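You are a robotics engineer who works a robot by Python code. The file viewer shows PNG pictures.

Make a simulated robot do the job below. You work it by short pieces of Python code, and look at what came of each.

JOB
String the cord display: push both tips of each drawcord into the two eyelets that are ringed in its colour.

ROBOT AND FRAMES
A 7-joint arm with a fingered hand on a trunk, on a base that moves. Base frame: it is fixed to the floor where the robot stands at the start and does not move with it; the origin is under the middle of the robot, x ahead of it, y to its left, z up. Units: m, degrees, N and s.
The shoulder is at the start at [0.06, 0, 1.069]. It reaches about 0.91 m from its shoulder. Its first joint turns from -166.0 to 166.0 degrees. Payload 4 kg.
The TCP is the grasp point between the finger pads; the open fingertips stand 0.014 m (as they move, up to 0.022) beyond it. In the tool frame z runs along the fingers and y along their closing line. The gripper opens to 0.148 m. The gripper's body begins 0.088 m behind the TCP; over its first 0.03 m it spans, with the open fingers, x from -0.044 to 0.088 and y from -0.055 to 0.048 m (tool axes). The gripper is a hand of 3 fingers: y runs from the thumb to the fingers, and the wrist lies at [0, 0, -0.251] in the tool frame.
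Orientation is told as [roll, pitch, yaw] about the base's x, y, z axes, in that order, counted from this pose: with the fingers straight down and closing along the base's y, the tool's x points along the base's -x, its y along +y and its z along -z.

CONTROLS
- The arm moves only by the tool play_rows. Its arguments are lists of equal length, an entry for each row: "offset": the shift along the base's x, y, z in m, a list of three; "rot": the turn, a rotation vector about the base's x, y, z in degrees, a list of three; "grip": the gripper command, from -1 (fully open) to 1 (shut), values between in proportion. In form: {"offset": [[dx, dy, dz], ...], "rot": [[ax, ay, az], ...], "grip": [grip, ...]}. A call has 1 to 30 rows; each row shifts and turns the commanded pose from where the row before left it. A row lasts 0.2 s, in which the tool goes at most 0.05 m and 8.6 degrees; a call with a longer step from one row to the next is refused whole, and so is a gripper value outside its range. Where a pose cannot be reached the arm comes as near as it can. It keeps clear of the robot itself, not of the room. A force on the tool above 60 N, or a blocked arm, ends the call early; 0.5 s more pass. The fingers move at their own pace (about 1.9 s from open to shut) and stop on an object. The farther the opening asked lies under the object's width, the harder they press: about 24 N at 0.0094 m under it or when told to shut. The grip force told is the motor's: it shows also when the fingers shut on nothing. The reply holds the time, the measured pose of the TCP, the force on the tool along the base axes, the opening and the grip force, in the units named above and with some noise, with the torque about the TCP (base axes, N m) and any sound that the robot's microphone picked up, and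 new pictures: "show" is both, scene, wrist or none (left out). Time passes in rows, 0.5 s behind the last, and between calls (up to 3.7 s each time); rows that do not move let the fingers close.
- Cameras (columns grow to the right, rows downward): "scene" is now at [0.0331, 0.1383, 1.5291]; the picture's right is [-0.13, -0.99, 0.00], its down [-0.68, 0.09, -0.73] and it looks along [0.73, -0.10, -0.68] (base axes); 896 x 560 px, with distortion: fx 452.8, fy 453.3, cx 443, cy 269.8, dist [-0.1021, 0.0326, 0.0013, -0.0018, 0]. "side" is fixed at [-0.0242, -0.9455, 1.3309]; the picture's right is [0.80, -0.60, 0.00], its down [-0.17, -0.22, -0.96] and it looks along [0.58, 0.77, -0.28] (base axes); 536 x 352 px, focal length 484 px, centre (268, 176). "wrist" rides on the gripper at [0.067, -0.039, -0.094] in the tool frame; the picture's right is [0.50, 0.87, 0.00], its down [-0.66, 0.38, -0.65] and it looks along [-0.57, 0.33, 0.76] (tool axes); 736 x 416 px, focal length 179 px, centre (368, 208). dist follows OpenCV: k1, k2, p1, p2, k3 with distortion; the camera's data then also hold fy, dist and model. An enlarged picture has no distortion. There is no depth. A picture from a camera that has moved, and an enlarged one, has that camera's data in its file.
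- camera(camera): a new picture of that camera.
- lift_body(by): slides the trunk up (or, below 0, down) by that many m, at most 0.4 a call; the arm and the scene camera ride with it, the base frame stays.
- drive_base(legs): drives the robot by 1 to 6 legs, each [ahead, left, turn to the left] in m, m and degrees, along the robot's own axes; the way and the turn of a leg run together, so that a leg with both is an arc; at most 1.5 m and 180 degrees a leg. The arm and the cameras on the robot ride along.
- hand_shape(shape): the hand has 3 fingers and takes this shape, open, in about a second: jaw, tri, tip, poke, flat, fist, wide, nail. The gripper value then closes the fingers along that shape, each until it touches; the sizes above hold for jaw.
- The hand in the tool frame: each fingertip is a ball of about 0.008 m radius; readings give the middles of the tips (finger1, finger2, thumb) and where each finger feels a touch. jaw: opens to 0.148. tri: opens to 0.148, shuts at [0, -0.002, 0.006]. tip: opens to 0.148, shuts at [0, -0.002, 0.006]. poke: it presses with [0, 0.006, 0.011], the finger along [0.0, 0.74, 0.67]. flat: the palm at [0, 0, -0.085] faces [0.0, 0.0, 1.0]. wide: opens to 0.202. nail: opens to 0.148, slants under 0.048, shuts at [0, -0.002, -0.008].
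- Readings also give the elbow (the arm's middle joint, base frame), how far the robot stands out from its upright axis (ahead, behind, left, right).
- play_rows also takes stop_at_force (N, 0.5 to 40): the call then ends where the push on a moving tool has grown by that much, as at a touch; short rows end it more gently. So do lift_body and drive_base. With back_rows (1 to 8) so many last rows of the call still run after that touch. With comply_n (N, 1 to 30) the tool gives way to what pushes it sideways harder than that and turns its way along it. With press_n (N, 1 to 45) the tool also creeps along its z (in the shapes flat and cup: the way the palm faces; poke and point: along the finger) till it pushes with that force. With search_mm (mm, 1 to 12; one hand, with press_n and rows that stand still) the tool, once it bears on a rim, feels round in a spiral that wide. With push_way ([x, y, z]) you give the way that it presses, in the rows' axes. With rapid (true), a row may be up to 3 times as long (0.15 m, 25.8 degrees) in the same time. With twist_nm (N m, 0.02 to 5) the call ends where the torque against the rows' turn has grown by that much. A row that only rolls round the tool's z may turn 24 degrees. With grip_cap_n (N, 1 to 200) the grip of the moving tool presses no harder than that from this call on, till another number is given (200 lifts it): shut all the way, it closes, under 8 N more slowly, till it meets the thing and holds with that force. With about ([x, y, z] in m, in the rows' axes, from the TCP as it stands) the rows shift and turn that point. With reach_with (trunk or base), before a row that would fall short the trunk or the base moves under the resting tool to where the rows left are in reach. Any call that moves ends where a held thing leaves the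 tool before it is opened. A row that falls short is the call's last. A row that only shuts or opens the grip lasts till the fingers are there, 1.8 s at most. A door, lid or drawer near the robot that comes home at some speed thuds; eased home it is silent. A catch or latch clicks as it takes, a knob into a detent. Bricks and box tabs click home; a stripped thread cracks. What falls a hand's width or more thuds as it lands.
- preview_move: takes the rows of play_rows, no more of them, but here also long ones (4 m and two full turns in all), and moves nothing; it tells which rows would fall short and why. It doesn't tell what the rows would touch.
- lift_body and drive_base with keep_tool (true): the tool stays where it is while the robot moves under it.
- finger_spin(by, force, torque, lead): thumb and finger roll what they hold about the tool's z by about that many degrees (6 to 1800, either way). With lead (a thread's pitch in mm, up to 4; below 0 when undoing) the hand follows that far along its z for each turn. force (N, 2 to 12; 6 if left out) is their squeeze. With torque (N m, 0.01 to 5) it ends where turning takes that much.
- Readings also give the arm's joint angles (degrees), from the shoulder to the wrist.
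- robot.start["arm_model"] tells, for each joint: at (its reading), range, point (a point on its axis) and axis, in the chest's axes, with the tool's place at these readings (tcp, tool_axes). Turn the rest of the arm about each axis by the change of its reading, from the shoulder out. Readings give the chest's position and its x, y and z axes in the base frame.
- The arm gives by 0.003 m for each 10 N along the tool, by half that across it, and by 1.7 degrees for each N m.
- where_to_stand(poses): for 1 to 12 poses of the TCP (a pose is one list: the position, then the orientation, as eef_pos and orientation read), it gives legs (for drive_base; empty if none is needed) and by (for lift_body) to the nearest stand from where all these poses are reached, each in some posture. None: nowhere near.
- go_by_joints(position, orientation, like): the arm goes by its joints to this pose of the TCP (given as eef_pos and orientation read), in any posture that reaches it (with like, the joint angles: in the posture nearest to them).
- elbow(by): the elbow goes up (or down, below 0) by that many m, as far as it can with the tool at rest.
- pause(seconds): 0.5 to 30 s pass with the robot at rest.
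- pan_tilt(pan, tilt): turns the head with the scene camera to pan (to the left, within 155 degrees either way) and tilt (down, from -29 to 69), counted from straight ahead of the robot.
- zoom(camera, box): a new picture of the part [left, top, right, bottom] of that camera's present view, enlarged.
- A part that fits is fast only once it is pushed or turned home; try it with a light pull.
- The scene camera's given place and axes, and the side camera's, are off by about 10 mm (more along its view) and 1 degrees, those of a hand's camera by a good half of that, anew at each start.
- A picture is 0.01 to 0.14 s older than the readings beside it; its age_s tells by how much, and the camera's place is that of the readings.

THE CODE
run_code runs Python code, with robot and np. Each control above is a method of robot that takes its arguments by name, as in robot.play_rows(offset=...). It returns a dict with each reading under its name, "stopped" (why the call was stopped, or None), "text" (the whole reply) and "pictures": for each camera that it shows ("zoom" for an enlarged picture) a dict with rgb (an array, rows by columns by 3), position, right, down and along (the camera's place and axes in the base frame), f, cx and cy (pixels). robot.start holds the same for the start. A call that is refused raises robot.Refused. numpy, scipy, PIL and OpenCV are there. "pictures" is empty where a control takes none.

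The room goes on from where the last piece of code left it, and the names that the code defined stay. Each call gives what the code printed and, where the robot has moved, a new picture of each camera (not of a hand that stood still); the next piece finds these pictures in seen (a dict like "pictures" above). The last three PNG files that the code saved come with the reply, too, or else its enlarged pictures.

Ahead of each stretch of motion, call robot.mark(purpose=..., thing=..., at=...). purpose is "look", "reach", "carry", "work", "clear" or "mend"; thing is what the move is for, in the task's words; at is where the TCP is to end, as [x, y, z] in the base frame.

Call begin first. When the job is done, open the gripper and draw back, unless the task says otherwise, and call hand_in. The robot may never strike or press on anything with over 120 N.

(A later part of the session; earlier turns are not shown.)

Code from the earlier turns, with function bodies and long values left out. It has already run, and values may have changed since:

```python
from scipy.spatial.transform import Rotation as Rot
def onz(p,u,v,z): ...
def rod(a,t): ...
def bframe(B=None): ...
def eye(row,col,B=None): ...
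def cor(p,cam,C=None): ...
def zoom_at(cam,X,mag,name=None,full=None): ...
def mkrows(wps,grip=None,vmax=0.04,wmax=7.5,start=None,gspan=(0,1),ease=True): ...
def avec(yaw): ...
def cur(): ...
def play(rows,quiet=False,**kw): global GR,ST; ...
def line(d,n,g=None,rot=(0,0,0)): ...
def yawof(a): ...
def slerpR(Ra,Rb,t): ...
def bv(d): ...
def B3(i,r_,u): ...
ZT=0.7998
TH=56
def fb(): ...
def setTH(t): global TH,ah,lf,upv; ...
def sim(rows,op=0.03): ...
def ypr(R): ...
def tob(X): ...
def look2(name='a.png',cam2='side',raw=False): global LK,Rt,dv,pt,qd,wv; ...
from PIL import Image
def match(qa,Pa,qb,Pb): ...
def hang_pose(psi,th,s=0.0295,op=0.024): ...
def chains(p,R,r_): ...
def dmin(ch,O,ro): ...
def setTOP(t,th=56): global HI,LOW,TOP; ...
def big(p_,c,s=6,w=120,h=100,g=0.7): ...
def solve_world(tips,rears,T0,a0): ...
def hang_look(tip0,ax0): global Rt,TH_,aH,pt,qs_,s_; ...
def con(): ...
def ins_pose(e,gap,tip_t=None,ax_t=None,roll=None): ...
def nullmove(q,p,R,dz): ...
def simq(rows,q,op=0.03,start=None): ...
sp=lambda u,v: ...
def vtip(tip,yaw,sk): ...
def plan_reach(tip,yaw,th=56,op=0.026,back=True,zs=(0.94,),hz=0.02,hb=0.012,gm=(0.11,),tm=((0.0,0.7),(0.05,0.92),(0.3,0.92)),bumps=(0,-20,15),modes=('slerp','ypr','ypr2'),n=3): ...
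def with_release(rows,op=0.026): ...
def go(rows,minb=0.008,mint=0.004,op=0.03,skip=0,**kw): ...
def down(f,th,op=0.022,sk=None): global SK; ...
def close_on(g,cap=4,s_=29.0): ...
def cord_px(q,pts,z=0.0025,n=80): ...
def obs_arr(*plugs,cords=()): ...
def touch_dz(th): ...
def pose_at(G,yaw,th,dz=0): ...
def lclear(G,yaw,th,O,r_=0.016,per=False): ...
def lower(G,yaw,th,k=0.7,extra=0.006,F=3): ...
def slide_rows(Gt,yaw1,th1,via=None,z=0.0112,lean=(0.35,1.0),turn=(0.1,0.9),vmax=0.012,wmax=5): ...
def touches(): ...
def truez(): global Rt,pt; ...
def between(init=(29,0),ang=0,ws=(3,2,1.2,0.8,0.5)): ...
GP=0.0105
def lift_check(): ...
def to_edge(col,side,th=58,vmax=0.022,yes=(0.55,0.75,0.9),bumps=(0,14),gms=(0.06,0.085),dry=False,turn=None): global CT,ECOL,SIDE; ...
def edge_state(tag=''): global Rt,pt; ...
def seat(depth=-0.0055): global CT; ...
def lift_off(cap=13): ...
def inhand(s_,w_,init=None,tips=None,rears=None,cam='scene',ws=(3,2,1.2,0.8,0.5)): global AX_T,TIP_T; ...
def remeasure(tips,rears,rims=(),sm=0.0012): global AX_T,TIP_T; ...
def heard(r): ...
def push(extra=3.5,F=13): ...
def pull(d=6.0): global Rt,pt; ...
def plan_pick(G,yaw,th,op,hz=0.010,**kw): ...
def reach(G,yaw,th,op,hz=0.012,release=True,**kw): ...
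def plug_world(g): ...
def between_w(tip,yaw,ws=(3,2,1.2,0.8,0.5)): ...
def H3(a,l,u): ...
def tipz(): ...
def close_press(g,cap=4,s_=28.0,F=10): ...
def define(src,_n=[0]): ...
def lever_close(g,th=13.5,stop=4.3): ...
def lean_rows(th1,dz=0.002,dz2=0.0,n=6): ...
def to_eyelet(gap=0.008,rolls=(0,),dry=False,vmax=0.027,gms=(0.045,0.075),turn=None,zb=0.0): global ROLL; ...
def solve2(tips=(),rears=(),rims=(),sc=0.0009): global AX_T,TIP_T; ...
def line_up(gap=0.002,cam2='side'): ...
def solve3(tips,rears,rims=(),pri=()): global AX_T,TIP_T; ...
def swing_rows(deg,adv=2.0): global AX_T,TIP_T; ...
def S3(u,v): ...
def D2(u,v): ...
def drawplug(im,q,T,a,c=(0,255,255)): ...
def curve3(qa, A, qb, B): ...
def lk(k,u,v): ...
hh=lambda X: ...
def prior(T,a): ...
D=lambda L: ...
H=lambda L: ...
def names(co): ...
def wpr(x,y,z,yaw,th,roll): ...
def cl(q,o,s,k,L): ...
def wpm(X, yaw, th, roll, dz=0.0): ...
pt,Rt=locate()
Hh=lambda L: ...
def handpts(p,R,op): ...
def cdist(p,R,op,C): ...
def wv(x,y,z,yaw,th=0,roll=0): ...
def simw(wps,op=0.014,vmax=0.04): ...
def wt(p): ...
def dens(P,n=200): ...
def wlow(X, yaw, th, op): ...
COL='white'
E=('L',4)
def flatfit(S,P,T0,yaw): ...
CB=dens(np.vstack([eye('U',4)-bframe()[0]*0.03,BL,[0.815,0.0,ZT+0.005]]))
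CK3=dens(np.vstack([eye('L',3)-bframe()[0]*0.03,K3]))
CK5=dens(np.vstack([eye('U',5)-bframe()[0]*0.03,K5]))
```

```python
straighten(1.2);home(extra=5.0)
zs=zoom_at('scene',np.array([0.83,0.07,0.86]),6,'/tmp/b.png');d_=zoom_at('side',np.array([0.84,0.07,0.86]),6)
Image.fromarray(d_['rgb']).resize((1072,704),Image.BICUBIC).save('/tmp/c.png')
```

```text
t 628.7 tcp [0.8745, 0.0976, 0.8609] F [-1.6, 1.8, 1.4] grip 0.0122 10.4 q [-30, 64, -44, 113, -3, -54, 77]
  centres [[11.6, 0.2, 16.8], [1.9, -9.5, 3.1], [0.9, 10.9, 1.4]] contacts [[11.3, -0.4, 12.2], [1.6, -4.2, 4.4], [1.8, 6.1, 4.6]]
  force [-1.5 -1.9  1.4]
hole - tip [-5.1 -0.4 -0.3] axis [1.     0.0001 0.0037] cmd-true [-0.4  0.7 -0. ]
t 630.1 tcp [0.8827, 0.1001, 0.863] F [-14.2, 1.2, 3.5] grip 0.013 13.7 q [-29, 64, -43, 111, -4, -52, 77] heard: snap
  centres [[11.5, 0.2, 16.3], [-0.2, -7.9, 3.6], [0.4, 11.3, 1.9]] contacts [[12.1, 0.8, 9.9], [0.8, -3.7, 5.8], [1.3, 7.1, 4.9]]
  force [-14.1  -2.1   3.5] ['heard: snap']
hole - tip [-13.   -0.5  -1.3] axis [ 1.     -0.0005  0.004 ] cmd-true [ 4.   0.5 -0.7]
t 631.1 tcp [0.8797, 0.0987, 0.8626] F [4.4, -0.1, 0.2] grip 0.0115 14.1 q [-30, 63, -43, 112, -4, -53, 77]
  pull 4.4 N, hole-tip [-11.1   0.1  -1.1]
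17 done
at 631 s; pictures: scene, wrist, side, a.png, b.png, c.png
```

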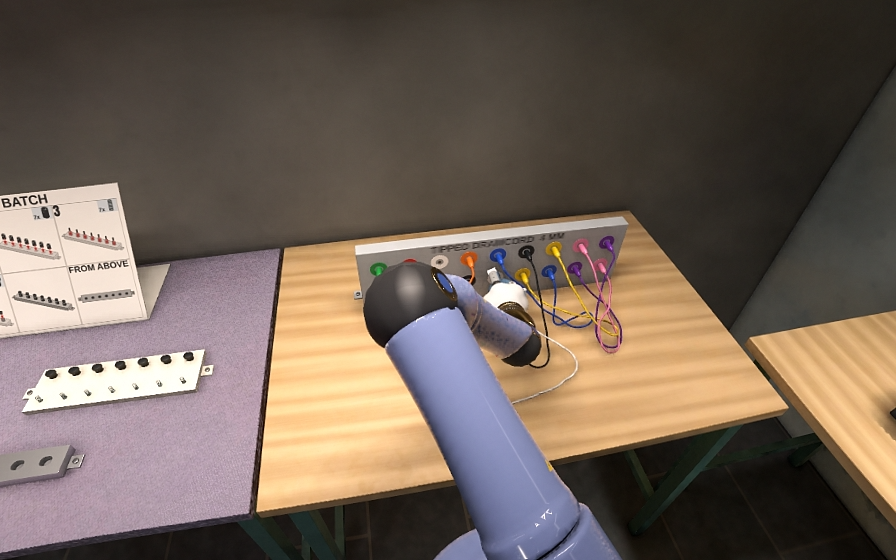

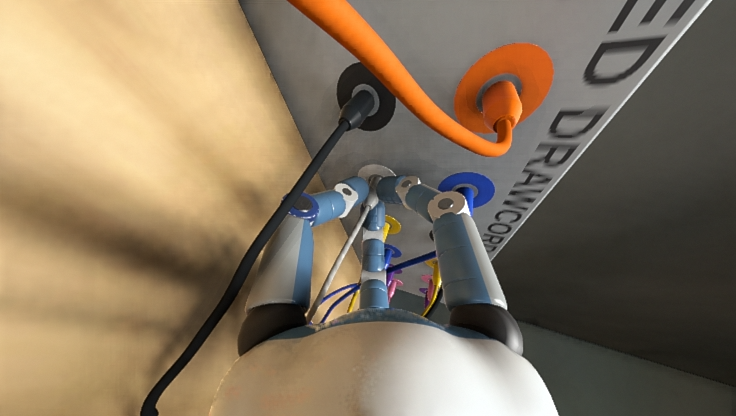

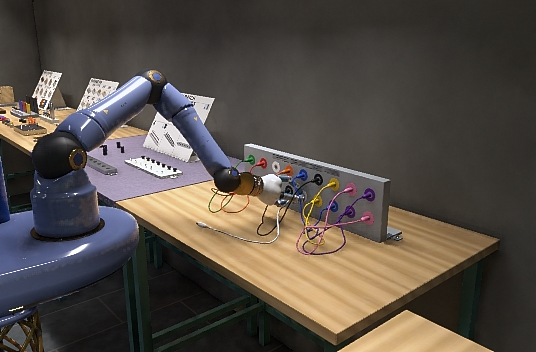

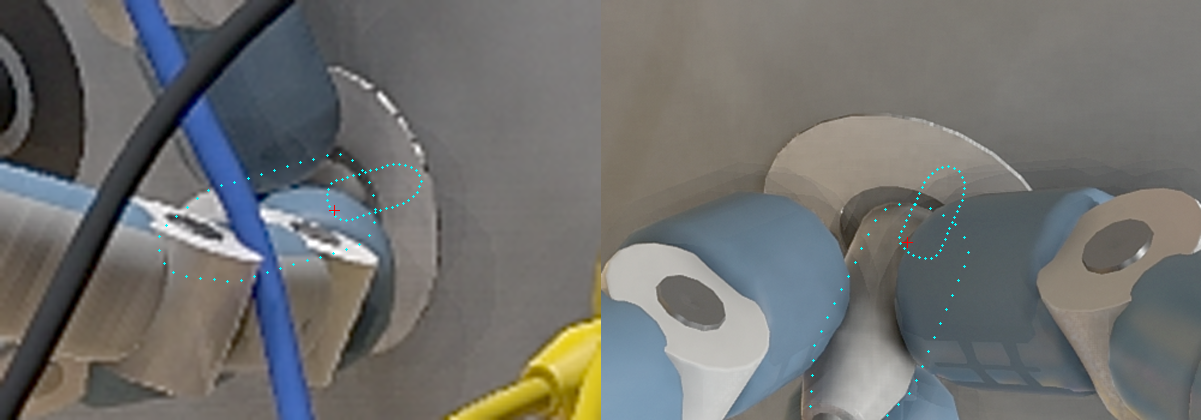

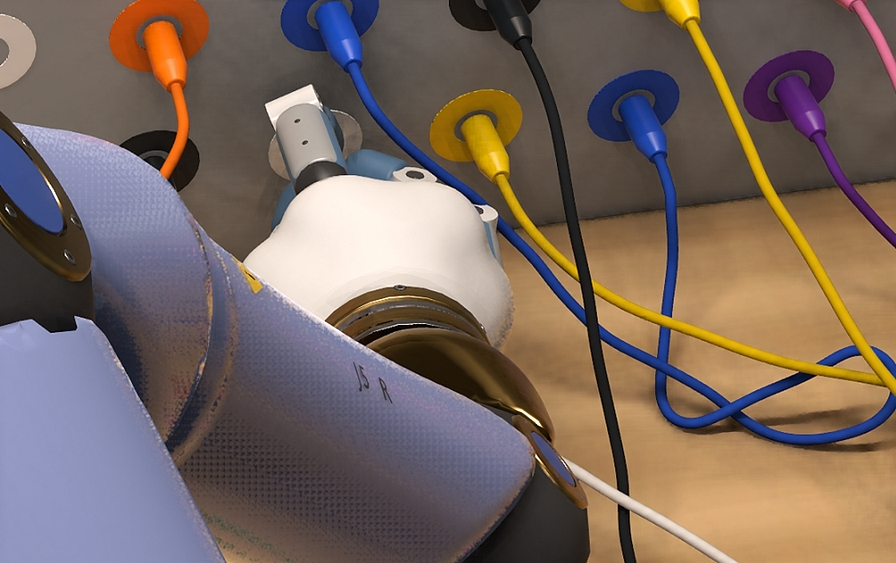

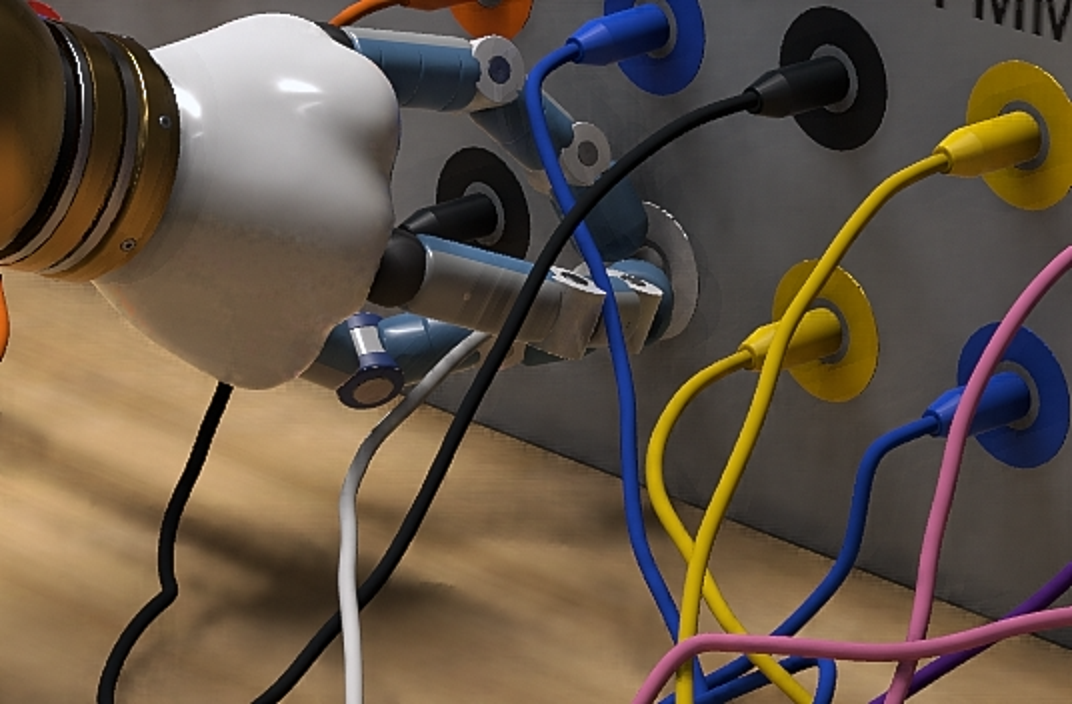

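```python
p,R=cur();print(ypr(R),np.degrees(np.arccos(-R[2,2])))
X_,r_=handpts(pt,Rt,0.02);d_m=np.linalg.norm(X_[:,None]-CK3[None],axis=2);i,j=np.unravel_index(d_m.argmin(),d_m.shape);print(X_[i],CK3[j])
COR=dens(np.array([eye('U',3)-bframe()[0]*0.03,[0.855,0.162,0.917],[0.83,0.18,0.90],[0.80,0.215,0.88],[0.77,0.25,0.86]]))
d_=zoom_at('side',np.array([0.62,0.17,0.81]),6);qd=cor(d_,'side');Image.fromarray(d_['rgb']).resize((1072,704),Image.BICUBIC).save('/tmp/b.png')
def test(W,op=0.021):
    rows=mkrows(W,vmax=0.02,wmax=8);p_,R_=cur();cl_=[]
    for o_,w_2 in zip(rows['offset'],rows['rot']):
        p_=p_+o_;R_=Rot.from_rotvec(w_2,degrees=True).as_matrix()@R_;cl_.append([round(1000*cdist(p_,R_,op,C_)) for C_ in(CB,CK3,CK5,COR)])
    print(np.array(cl_).T)
n_=bframe()[0]
for dr,dy in((0,0),(0,8),(10,6),(0,14)):
    R1=rod(n_,np.radians(-dr))@R
    print(dr,dy);test([(p+B3(-18,dy*0.3,3),slerpR(R,R1,0.5)),(p+B3(-38,dy,22),R1),(p+B3(-65,dy,55),R1),wpr(0.75,0.12,0.925,25,58,10)])
```

```text
[10.0308 15.8218 23.7636] 69.07521001178925
[0.8098 0.1326 0.8525] [0.8051 0.1425 0.8462]
0 0
[[-8 -5 -2  5 20 37 53 68 84 91]
 [-1 -2  9 24 38 50 62 71 79 83]
 [23 17 12 16 21 30 41 53 66 72]
 [31 37 42 47 55 63 70 77 84 86]]
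0 8
[[-8 -9 -8  5 21 39 54 69 84 91]
 [ 0  2 13 28 43 54 64 72 79 83]
 [22 13  4  9 15 25 38 52 66 72]
 [32 41 49 55 63 70 75 80 85 86]]
10 6
[[ -9 -10  -7   7  22  38  54  68  83  91]
 [ -1   1  10  25  40  51  61  71  79  83]
 [ 22  13   9  13  20  29  40  52  66  72]
 [ 30  35  42  48  58  66  73  79  84  86]]
0 14
[[ -9  -9 -10   4  22  40  55  69  84  91]
 [  0   5  16  31  46  57  66  73  79  83]
 [ 21   9  -2   3  11  23  36  50  65  72]
 [ 33  45  55  61  69  75  78  82  85  86]]
at 631 s; pictures: b.png
```

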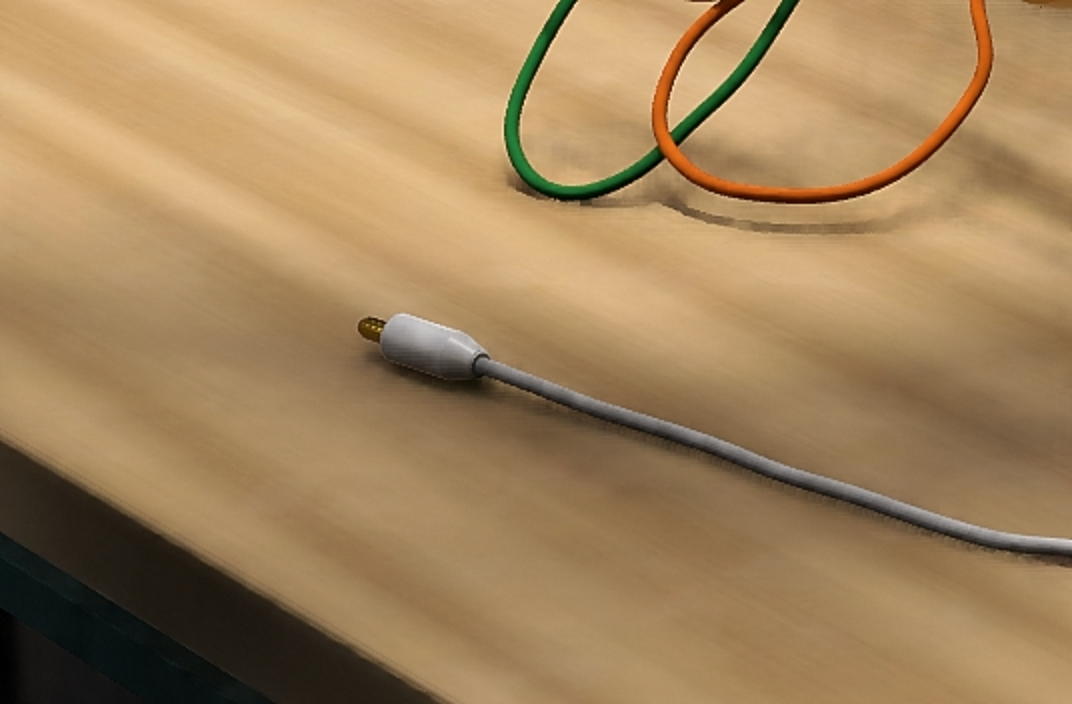

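```python
T2=onz(qd,*H([(361,325)])[0],ZT+0.0056);R2=onz(qd,*H([(483,365)])[0],ZT+0.0056);yw=yawof(T2-R2);print(T2,yw,np.linalg.norm(T2-R2))
G_=T2-0.0305*avec(yw)
W=[(p+B3(-38,7,20),R),(p+B3(-68,6,54),R),wpr(0.74,0.12,0.925,28,58,10),wp(0.665,0.15,0.885,72,42),wp(G_[0]+0.008,G_[1]-0.012,ZT+0.042,yw-4,18),wp(G_[0],G_[1],ZT+0.021,yw,13.5)]
leave(W,op=0.019,op0=0.0225,back=(-18,2.5,2.5),first=(2.0,0,0,0.0135),minb=-0.006,dry=True,vmax=0.03)
leave(W,op=0.019,op0=0.0225,back=(-18,2.5,2.5),first=(2.0,0,0,0.0135),minb=-0.006,vmax=0.03,thing='white drawcord tip');E=('U',2);setTH(13.5)
g=fit_below(T2,yw,gamma=1.0)
d_=zoom_at('side',np.array([0.78,0.14,0.85]),2.6);Image.fromarray(d_['rgb']).resize((1072,704),Image.BICUBIC).save('/tmp/b.png')
```

```text
[0.5995 0.2197 0.8054] 104.74542708185496 0.041721018151183745
  rows 20 board 0.001 table 0.010 ik True q6 53 margin 12 step 14 [ -42.   47.  -57.  122. -115.  -58.   79.]
  rows 20 clear board 0.001 table 0.010 ik True min|q6| 53 end [-42, 47, -57, 122, -115, -58, 79]
t 635.7 tcp [0.6068, 0.1973, 0.8297] F [-0.3, 0.3, -0.3] grip 0.0181 0.1 q [-43, 48, -58, 121, -115, -60, 79]
  only 1 eyelets
  true z of tips [27.7, 22.4, 22.1] contacts [] cmd-true [-2.  -0.6 -1.2]
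tip [ 29.1   3.1 -16.6] at 27 [  2.1   3.2 -16.6] yaw -0.1 pitch 0.0 75 69
at 636 s; pictures: scene, wrist, side, a.png, b.png
```

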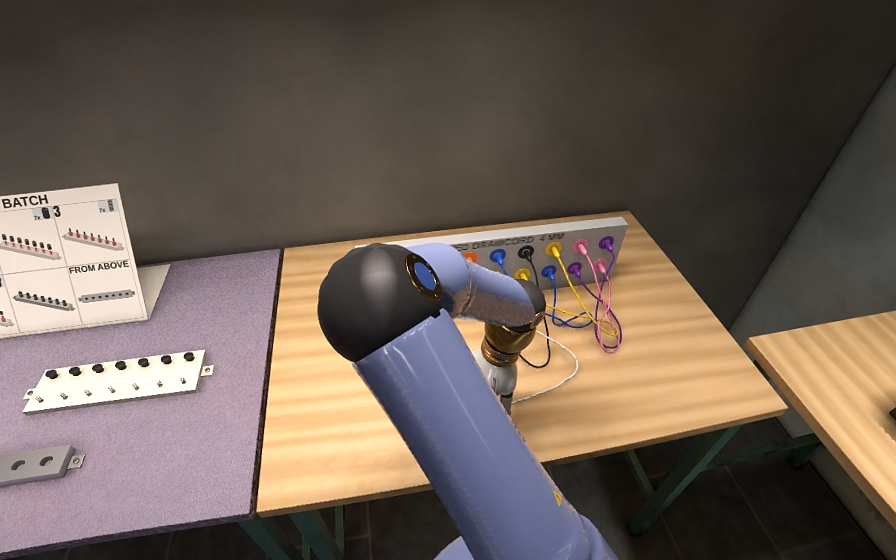

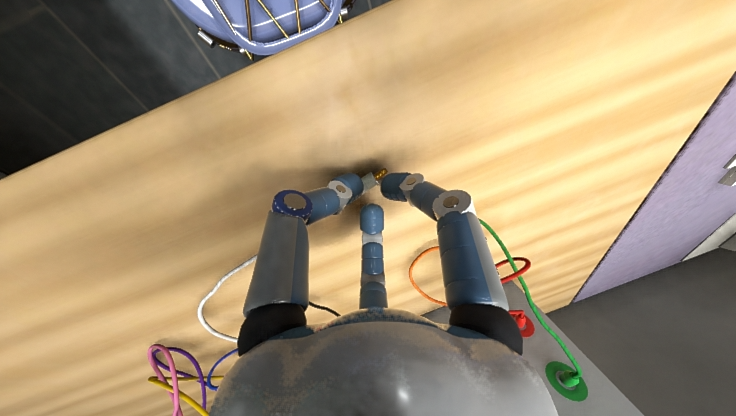

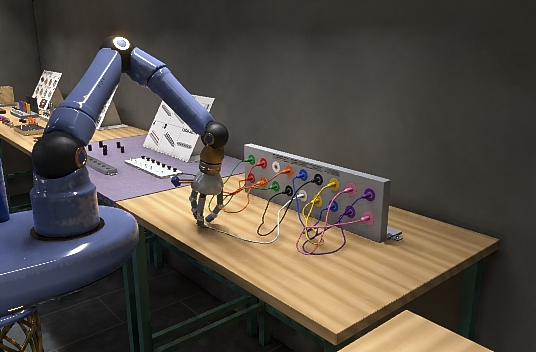

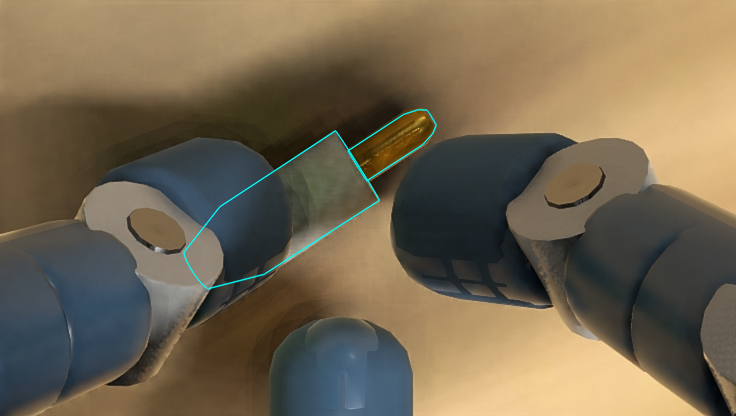

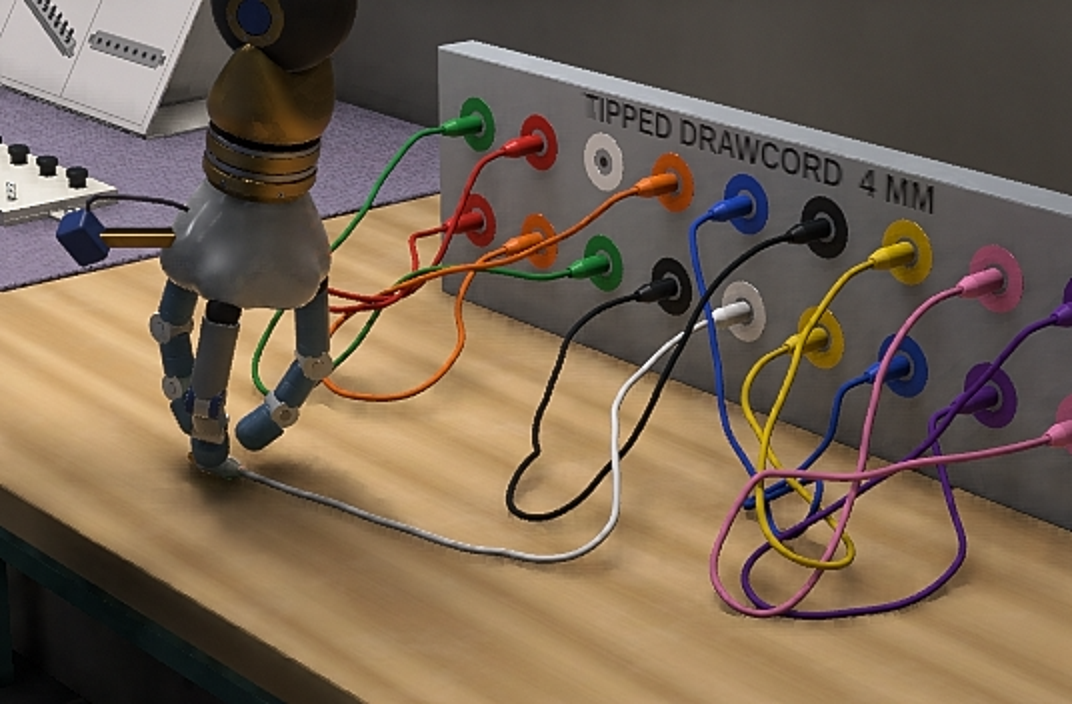

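```python
lever_close(g,stop=4.7);print(fb())
```

```text
shift [-2.9 -1.3 -6.7] turn -0.1 height 22.2
t 637.3 tcp [0.6028, 0.1942, 0.8166] F [-1.2, 1.2, 9.7] grip 0.018 3.8 q [-42, 50, -57, 122, -112, -59, 77]
  centres [[26.0, -0.0, 7.8], [0.7, -12.2, 1.3], [1.1, 12.4, 0.3]] contacts [[25.4, 0.3, -2.0], [1.4, -6.3, 1.9], [-0.5, 9.5, -5.0]]
  only 2 eyelets
  true z of tips [16.6, 10.1, 9.2] contacts [6.7, 10.7, 3.9] cmd-true [-0.9  1.8 -3.3]
[-1.7 -1.4  9.5]
at 637 s; pictures: scene, wrist, side, a.png
```

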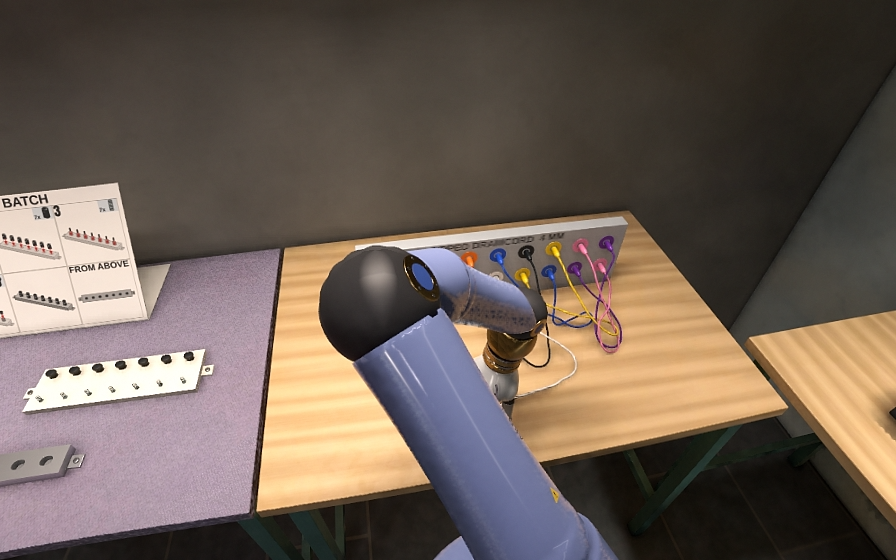

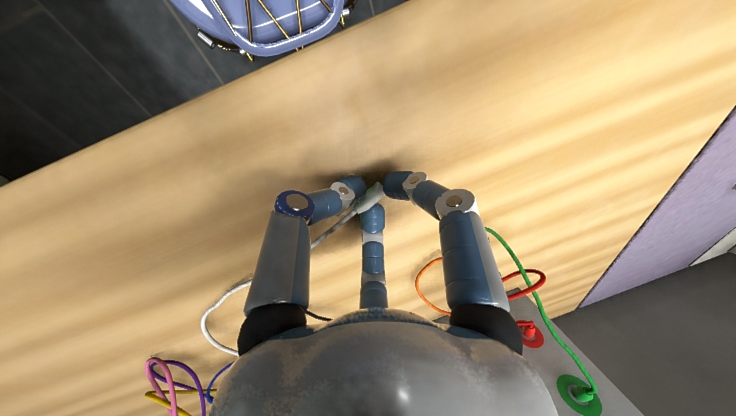

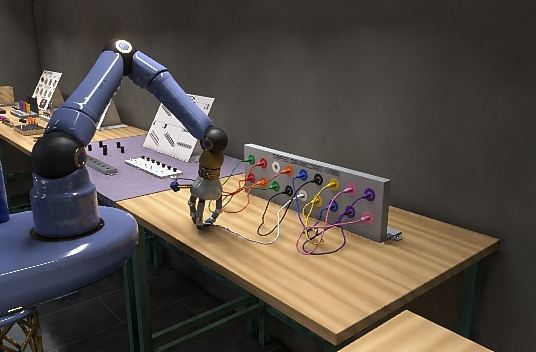

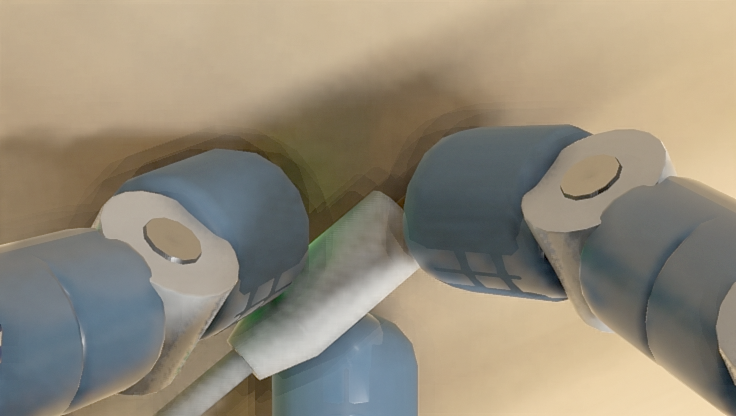

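```python
lean_up(50,-14,z0=0.004)
W=[wp(0.635,0.20,ZT+0.055,66,51),wp(0.70,0.205,ZT+0.115,32,54),wp(0.79,0.215,ZT+0.138,8,53)]
rows=carry_by(W,gap=0.014,roll=0,dry=True,vmax=0.025);o,Q=sim(rows,0.012);print(Q[-5:].round().astype(int))
```

```text
rows 7 clear board 0.202 table -0.003 ik True min|q6| 62 end [-10, 57, -42, 116, -104, -87, 67]
t 639.3 tcp [0.6042, 0.1888, 0.8215] F [0.0, -0.3, -0.4] grip 0.0161 2.7 q [-10, 56, -42, 115, -104, -86, 67]
  centres [[12.9, 0.4, 16.2], [-0.2, -12.2, 1.4], [-0.6, 12.4, 0.8]] contacts [[-0.2, -5.7, 0.7], [-0.4, 6.5, 1.3]]
  true z of tips [27.6, 12.9, 12.2] contacts [12.2, 12.7] cmd-true [-0.8  1.8 -0.4]
  rows 16 board 0.016 table 0.010 ik True q6 12 margin 8 step 8 [-28.  35. -28. 109. -52. -12. 124.]
  tip gap [286 274 261 247 233 218 201 184 164 141 117  93  69  46  24  14]
[[-41  29 -45 130 -39 -35 103]
 [-42  31 -44 125 -36 -29 107]
 [-37  33 -39 119 -42 -22 114]
 [-31  34 -32 112 -49 -15 121]
 [-28  35 -28 109 -52 -12 124]]
at 639 s; pictures: scene, wrist, side, a.png
```

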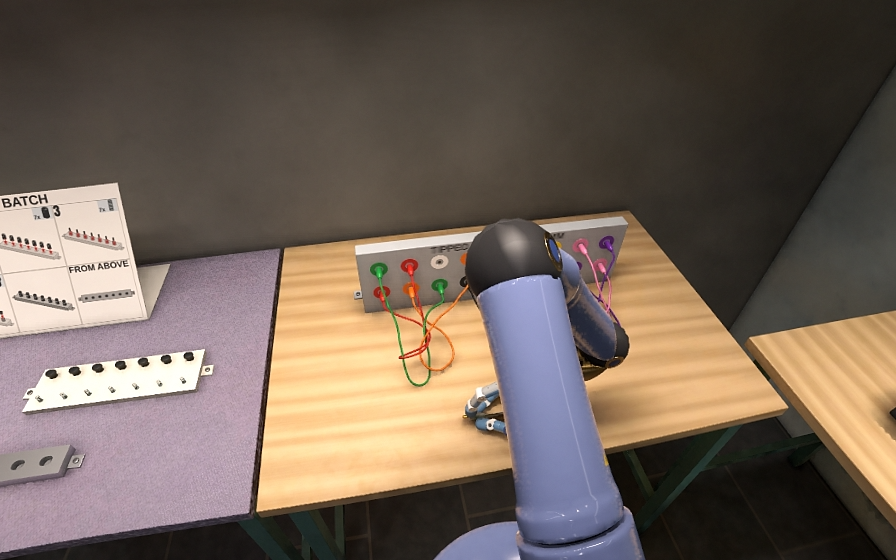

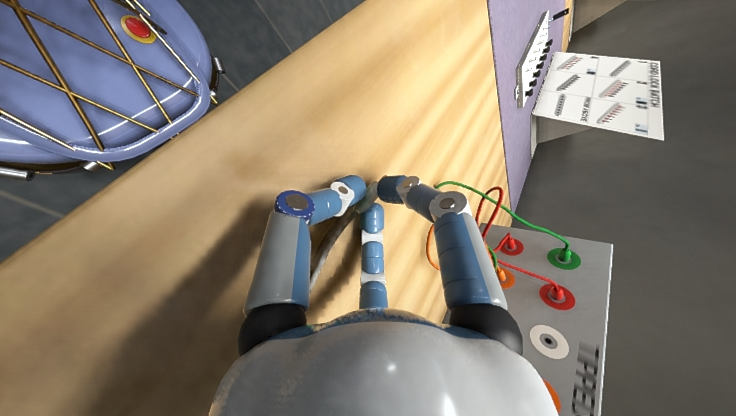

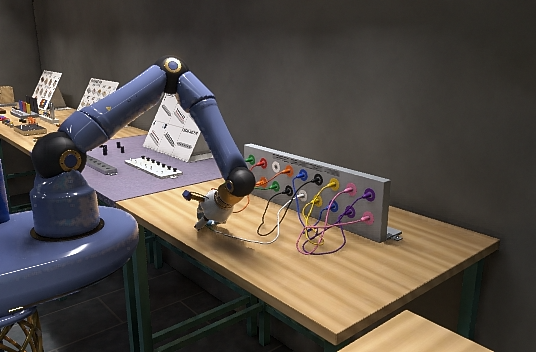

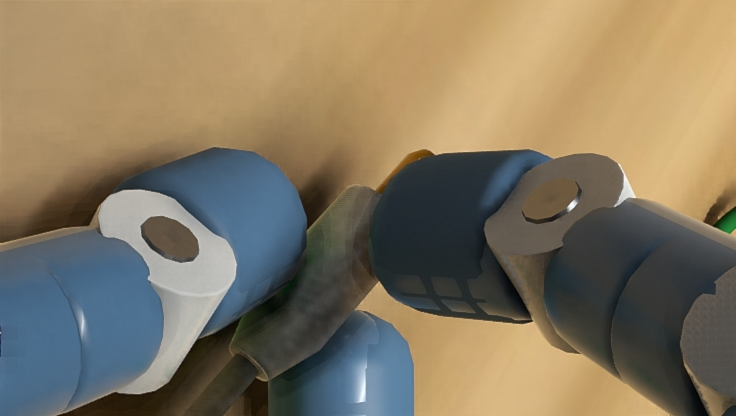

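```python
W=[wp(0.635,0.20,ZT+0.055,66,51),wp(0.70,0.205,ZT+0.115,32,54),wpr(0.79,0.215,ZT+0.138,8,53,-5)]
carry_by(W,gap=0.014,roll=-8,vmax=0.025,grip_cap_n=9);look3()
d_=zoom_at('side',np.array([0.78,0.16,0.87]),3);Image.fromarray(d_['rgb']).resize((1072,704),Image.BICUBIC).save('/tmp/c.png')
```

```text
rows 16 clear board 0.016 table 0.010 ik True min|q6| 20 end [-25, 35, -28, 109, -62, -20, 138]
t 642.9 tcp [0.8538, 0.2197, 0.936] F [0.5, 0.3, 0.9] grip 0.015 6.3 q [-26, 35, -31, 109, -64, -21, 140]
  centres [[10.1, 0.8, 15.5], [0.4, -11.5, 2.0], [0.4, 10.2, 1.2]] contacts [[13.7, -0.4, 7.9], [0.8, -5.7, 1.5], [0.4, 5.2, 1.5]]
hole - tip [13.5 -1.3 -3.4] axis [ 1.     -0.0005  0.0023] cmd-true [-0.5 -1.4 -3.3]
at 643 s; pictures: scene, wrist, side, a.png, b.png, c.png
```

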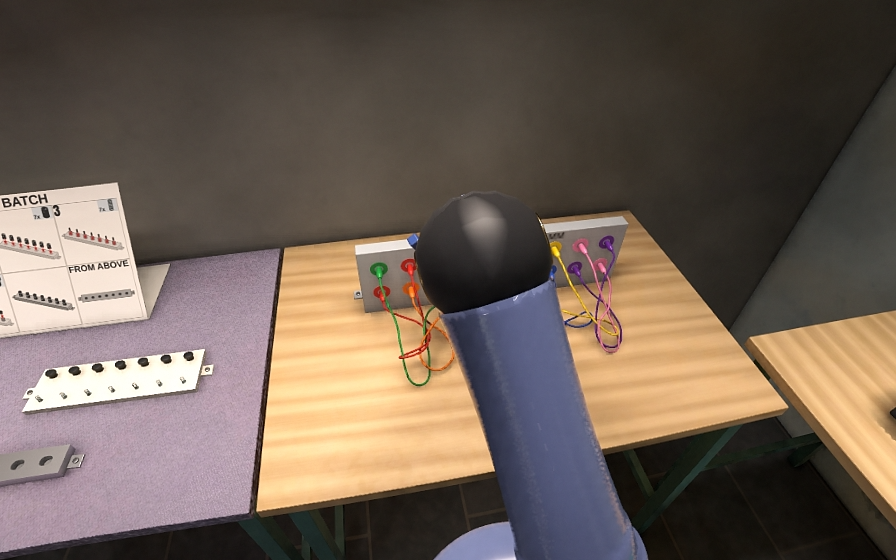

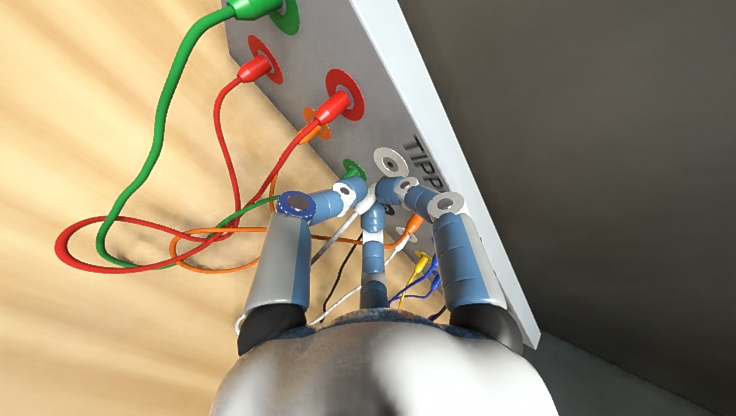

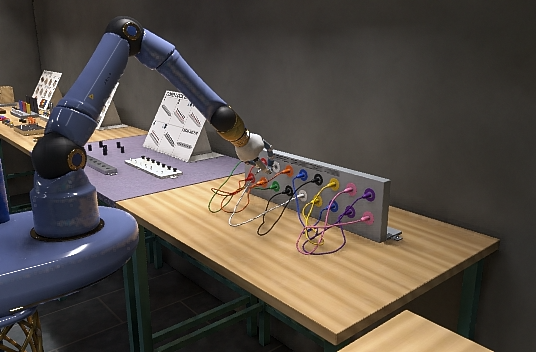

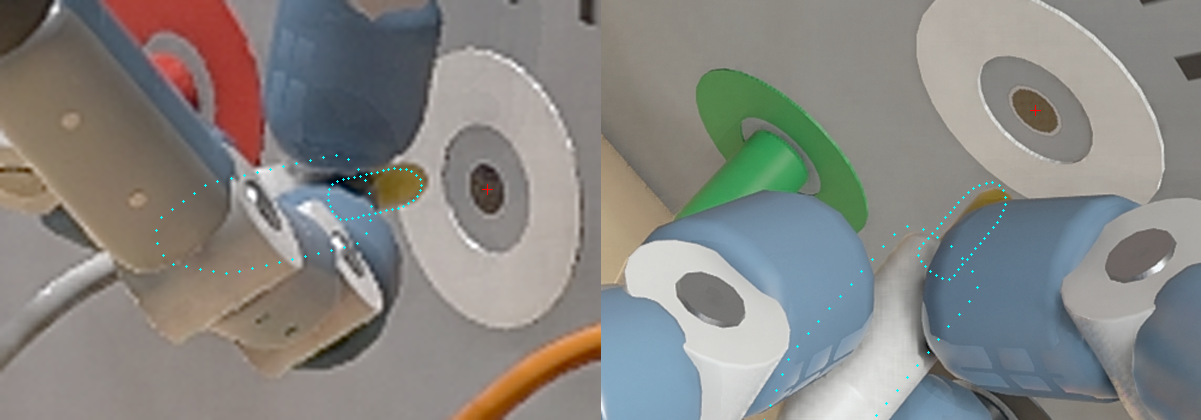

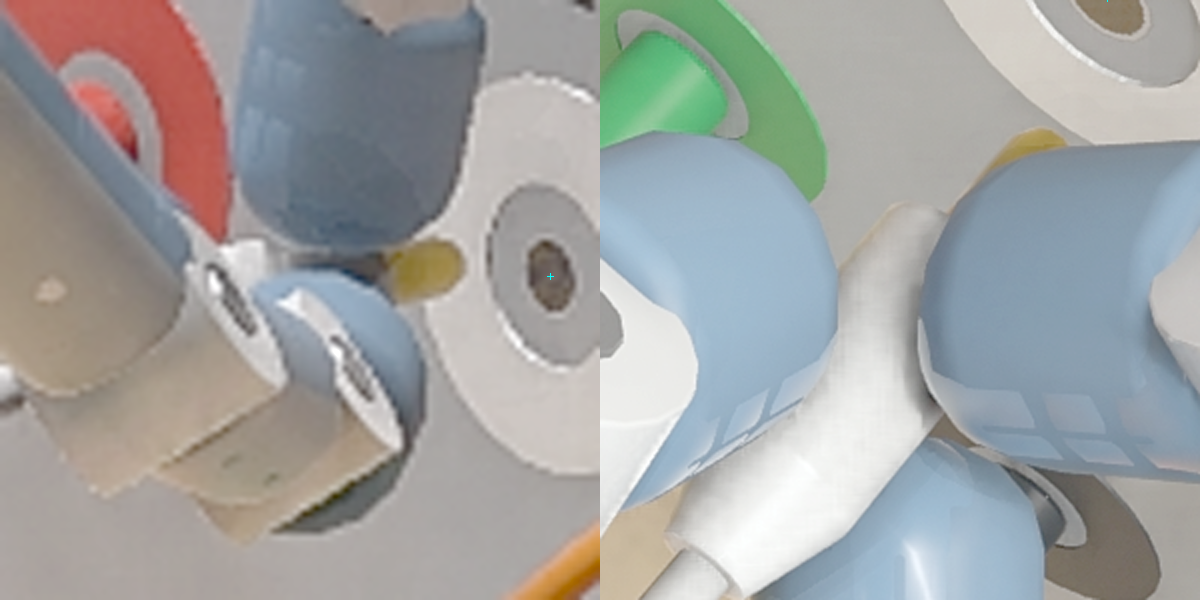

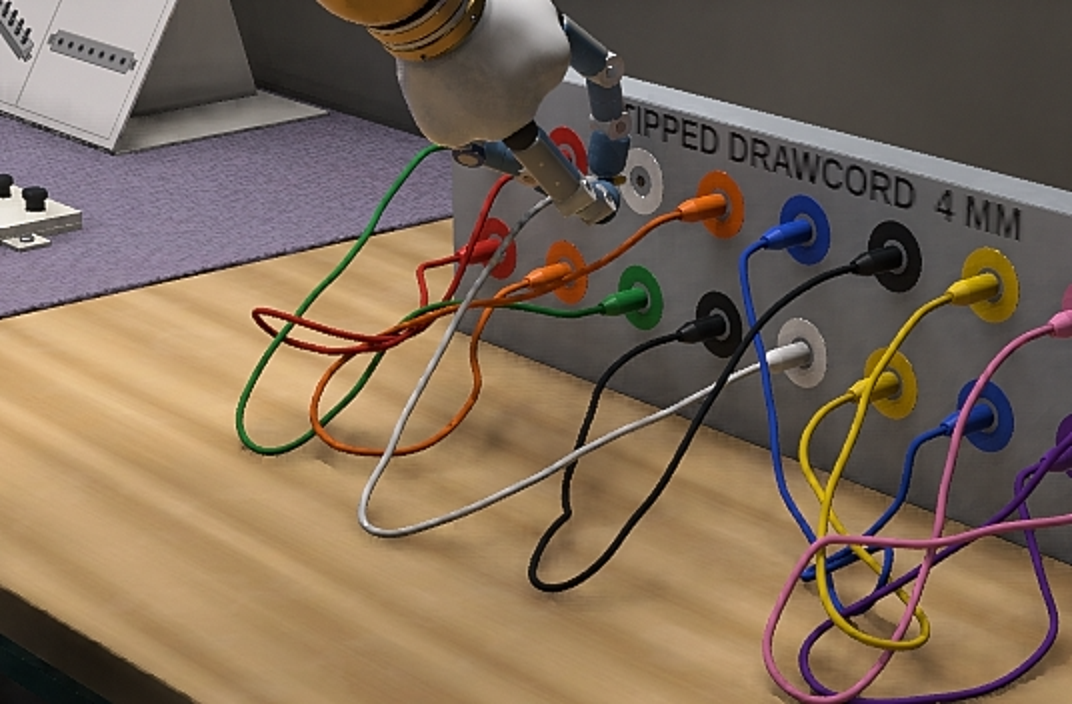

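```python
fit3(s0=[(225,243),(255,239)],p0=[(410,246),(435,238),(456,244),(465,264),(457,286),(430,297),(405,303)],s1=[(895,205),(918,203),(868,234),(845,262),(925,432),(885,485),(852,528),(685,490)],p1=[(975,183),(1000,155),(1022,133),(1045,128),(1062,142)],r1=[(705,567)])
aim(0.003,tilt=0.8);print(fb())
```

```text
hole-tip [13.6 -2.2 -4.1] axis [ 1.     -0.0044 -0.0041] hand [29.  -0.8  3.2] off z 43.6 scale [0. 0.] sd [0.2 0.1 0.2] res 1.3
t 643.7 tcp [0.865, 0.2221, 0.9306] F [-0.6, -0.5, 0.1] grip 0.0158 6.4 q [-26, 38, -31, 107, -61, -22, 138]
  centres [[10.1, 0.8, 15.5], [0.4, -11.5, 2.0], [-0.2, 12.0, 1.4]] contacts [[14.2, -0.5, 9.0], [1.9, -5.8, 1.4], [-0.4, 7.4, 1.4]]
  only 2 eyelets
hole - tip [2.2 1.3 1.8] axis [ 0.9999 -0.0055  0.0094] cmd-true [-1.3 -0.3 -1.6]
[-0.6  0.5  0.1]
at 644 s; pictures: scene, wrist, side, a.png
```

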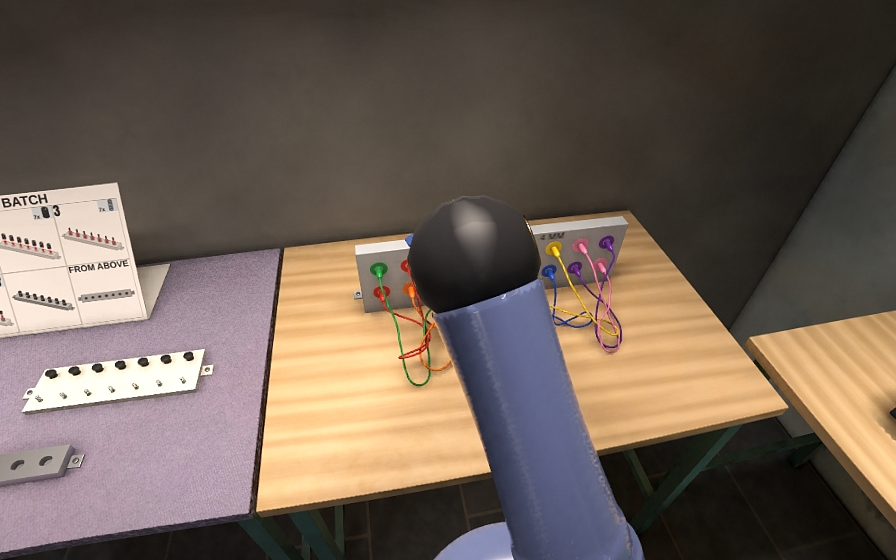

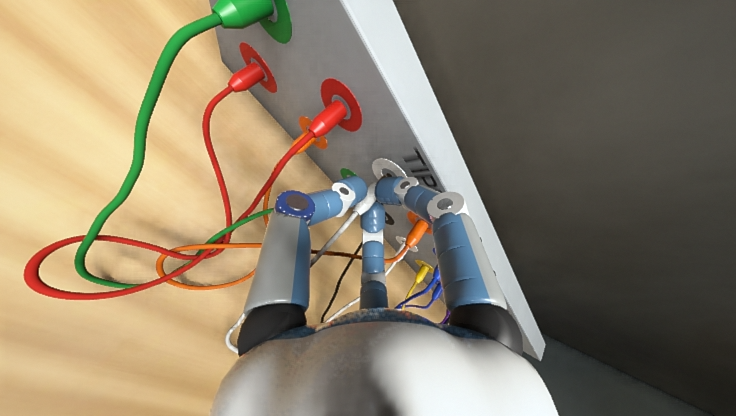

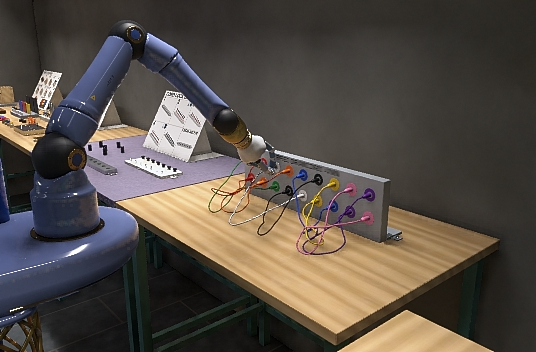

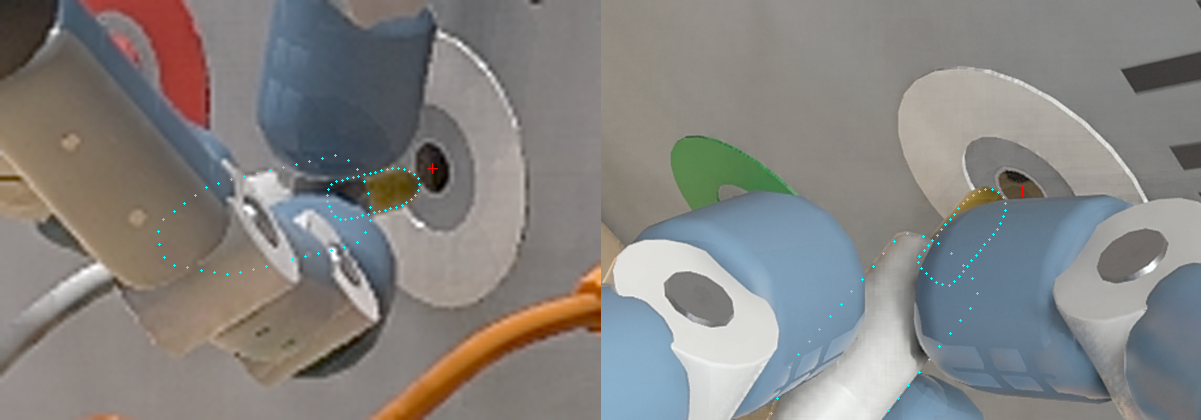

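```python
r=play(line(B3(0.6,1.7,1.6),1));con();look2('/tmp/a.png')
```

```text
t 644.5 tcp [0.8661, 0.2201, 0.9328] F [-0.3, -0.1, -0.6] grip 0.0158 6.2 q [-26, 37, -30, 107, -62, -22, 138]
  centres [[10.1, 0.8, 15.5], [0.4, -11.5, 2.0], [-0.2, 12.0, 1.4]] contacts [[13.9, -0.5, 8.5], [1.1, -6.0, 1.9], [0.5, 5.7, 1.1]]
hole - tip [ 0.9 -0.7  0.4] axis [ 0.9999 -0.0056  0.0107] cmd-true [-2.  -0.6 -1.4]
at 645 s; pictures: scene, wrist, side, a.png
```

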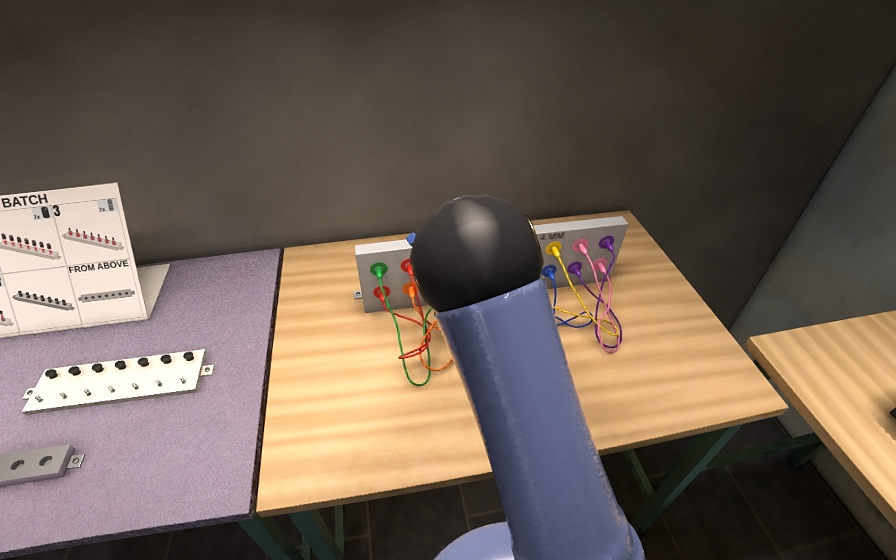

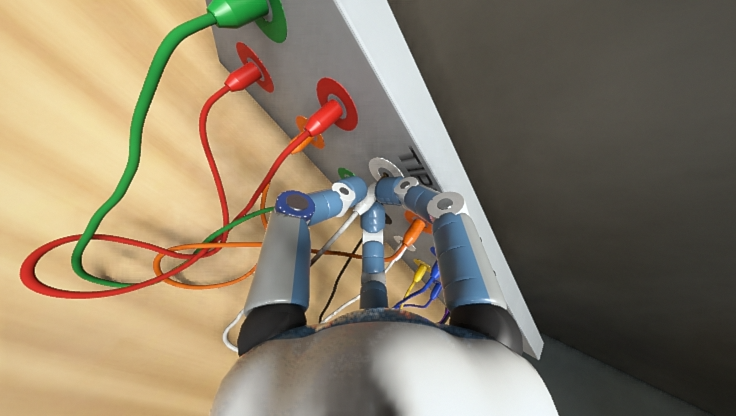

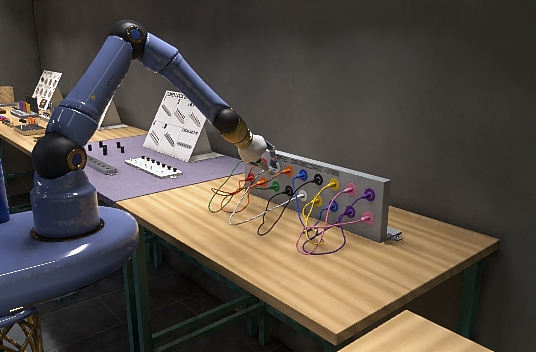

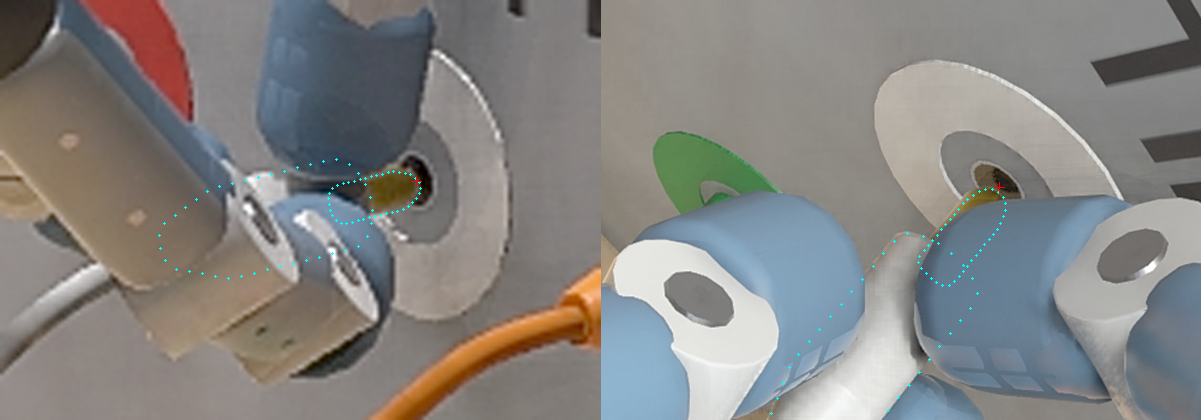

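```python
import inspect
print(E, COL, TH, GP)
con()
look2('/tmp/a.png');look3()
```

```text
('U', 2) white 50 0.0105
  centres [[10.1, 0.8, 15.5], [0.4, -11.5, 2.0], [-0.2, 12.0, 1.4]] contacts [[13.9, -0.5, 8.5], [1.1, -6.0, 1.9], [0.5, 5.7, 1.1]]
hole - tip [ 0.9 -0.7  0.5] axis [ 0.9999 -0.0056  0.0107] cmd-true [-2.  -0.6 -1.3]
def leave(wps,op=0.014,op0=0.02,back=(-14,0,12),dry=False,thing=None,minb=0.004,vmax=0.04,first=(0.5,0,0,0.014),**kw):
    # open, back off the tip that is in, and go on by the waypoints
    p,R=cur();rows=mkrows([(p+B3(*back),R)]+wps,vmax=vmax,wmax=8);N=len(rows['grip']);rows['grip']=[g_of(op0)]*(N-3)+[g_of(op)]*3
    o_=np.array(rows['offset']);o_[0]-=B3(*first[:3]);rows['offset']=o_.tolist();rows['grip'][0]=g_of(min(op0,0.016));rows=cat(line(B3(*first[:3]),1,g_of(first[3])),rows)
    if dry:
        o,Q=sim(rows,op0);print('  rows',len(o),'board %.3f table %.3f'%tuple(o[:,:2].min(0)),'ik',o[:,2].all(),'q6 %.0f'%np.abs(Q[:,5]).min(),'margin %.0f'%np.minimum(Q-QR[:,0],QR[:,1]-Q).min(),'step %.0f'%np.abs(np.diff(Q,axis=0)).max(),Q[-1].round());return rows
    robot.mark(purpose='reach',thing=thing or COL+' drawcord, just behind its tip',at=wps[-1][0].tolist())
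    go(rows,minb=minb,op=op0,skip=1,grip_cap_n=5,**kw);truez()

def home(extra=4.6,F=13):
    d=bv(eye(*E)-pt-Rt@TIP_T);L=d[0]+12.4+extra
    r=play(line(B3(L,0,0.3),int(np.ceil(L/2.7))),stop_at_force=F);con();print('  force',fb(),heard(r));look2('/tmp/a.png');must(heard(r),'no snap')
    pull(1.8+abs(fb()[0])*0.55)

at 645 s; pictures: a.png, b.png
```

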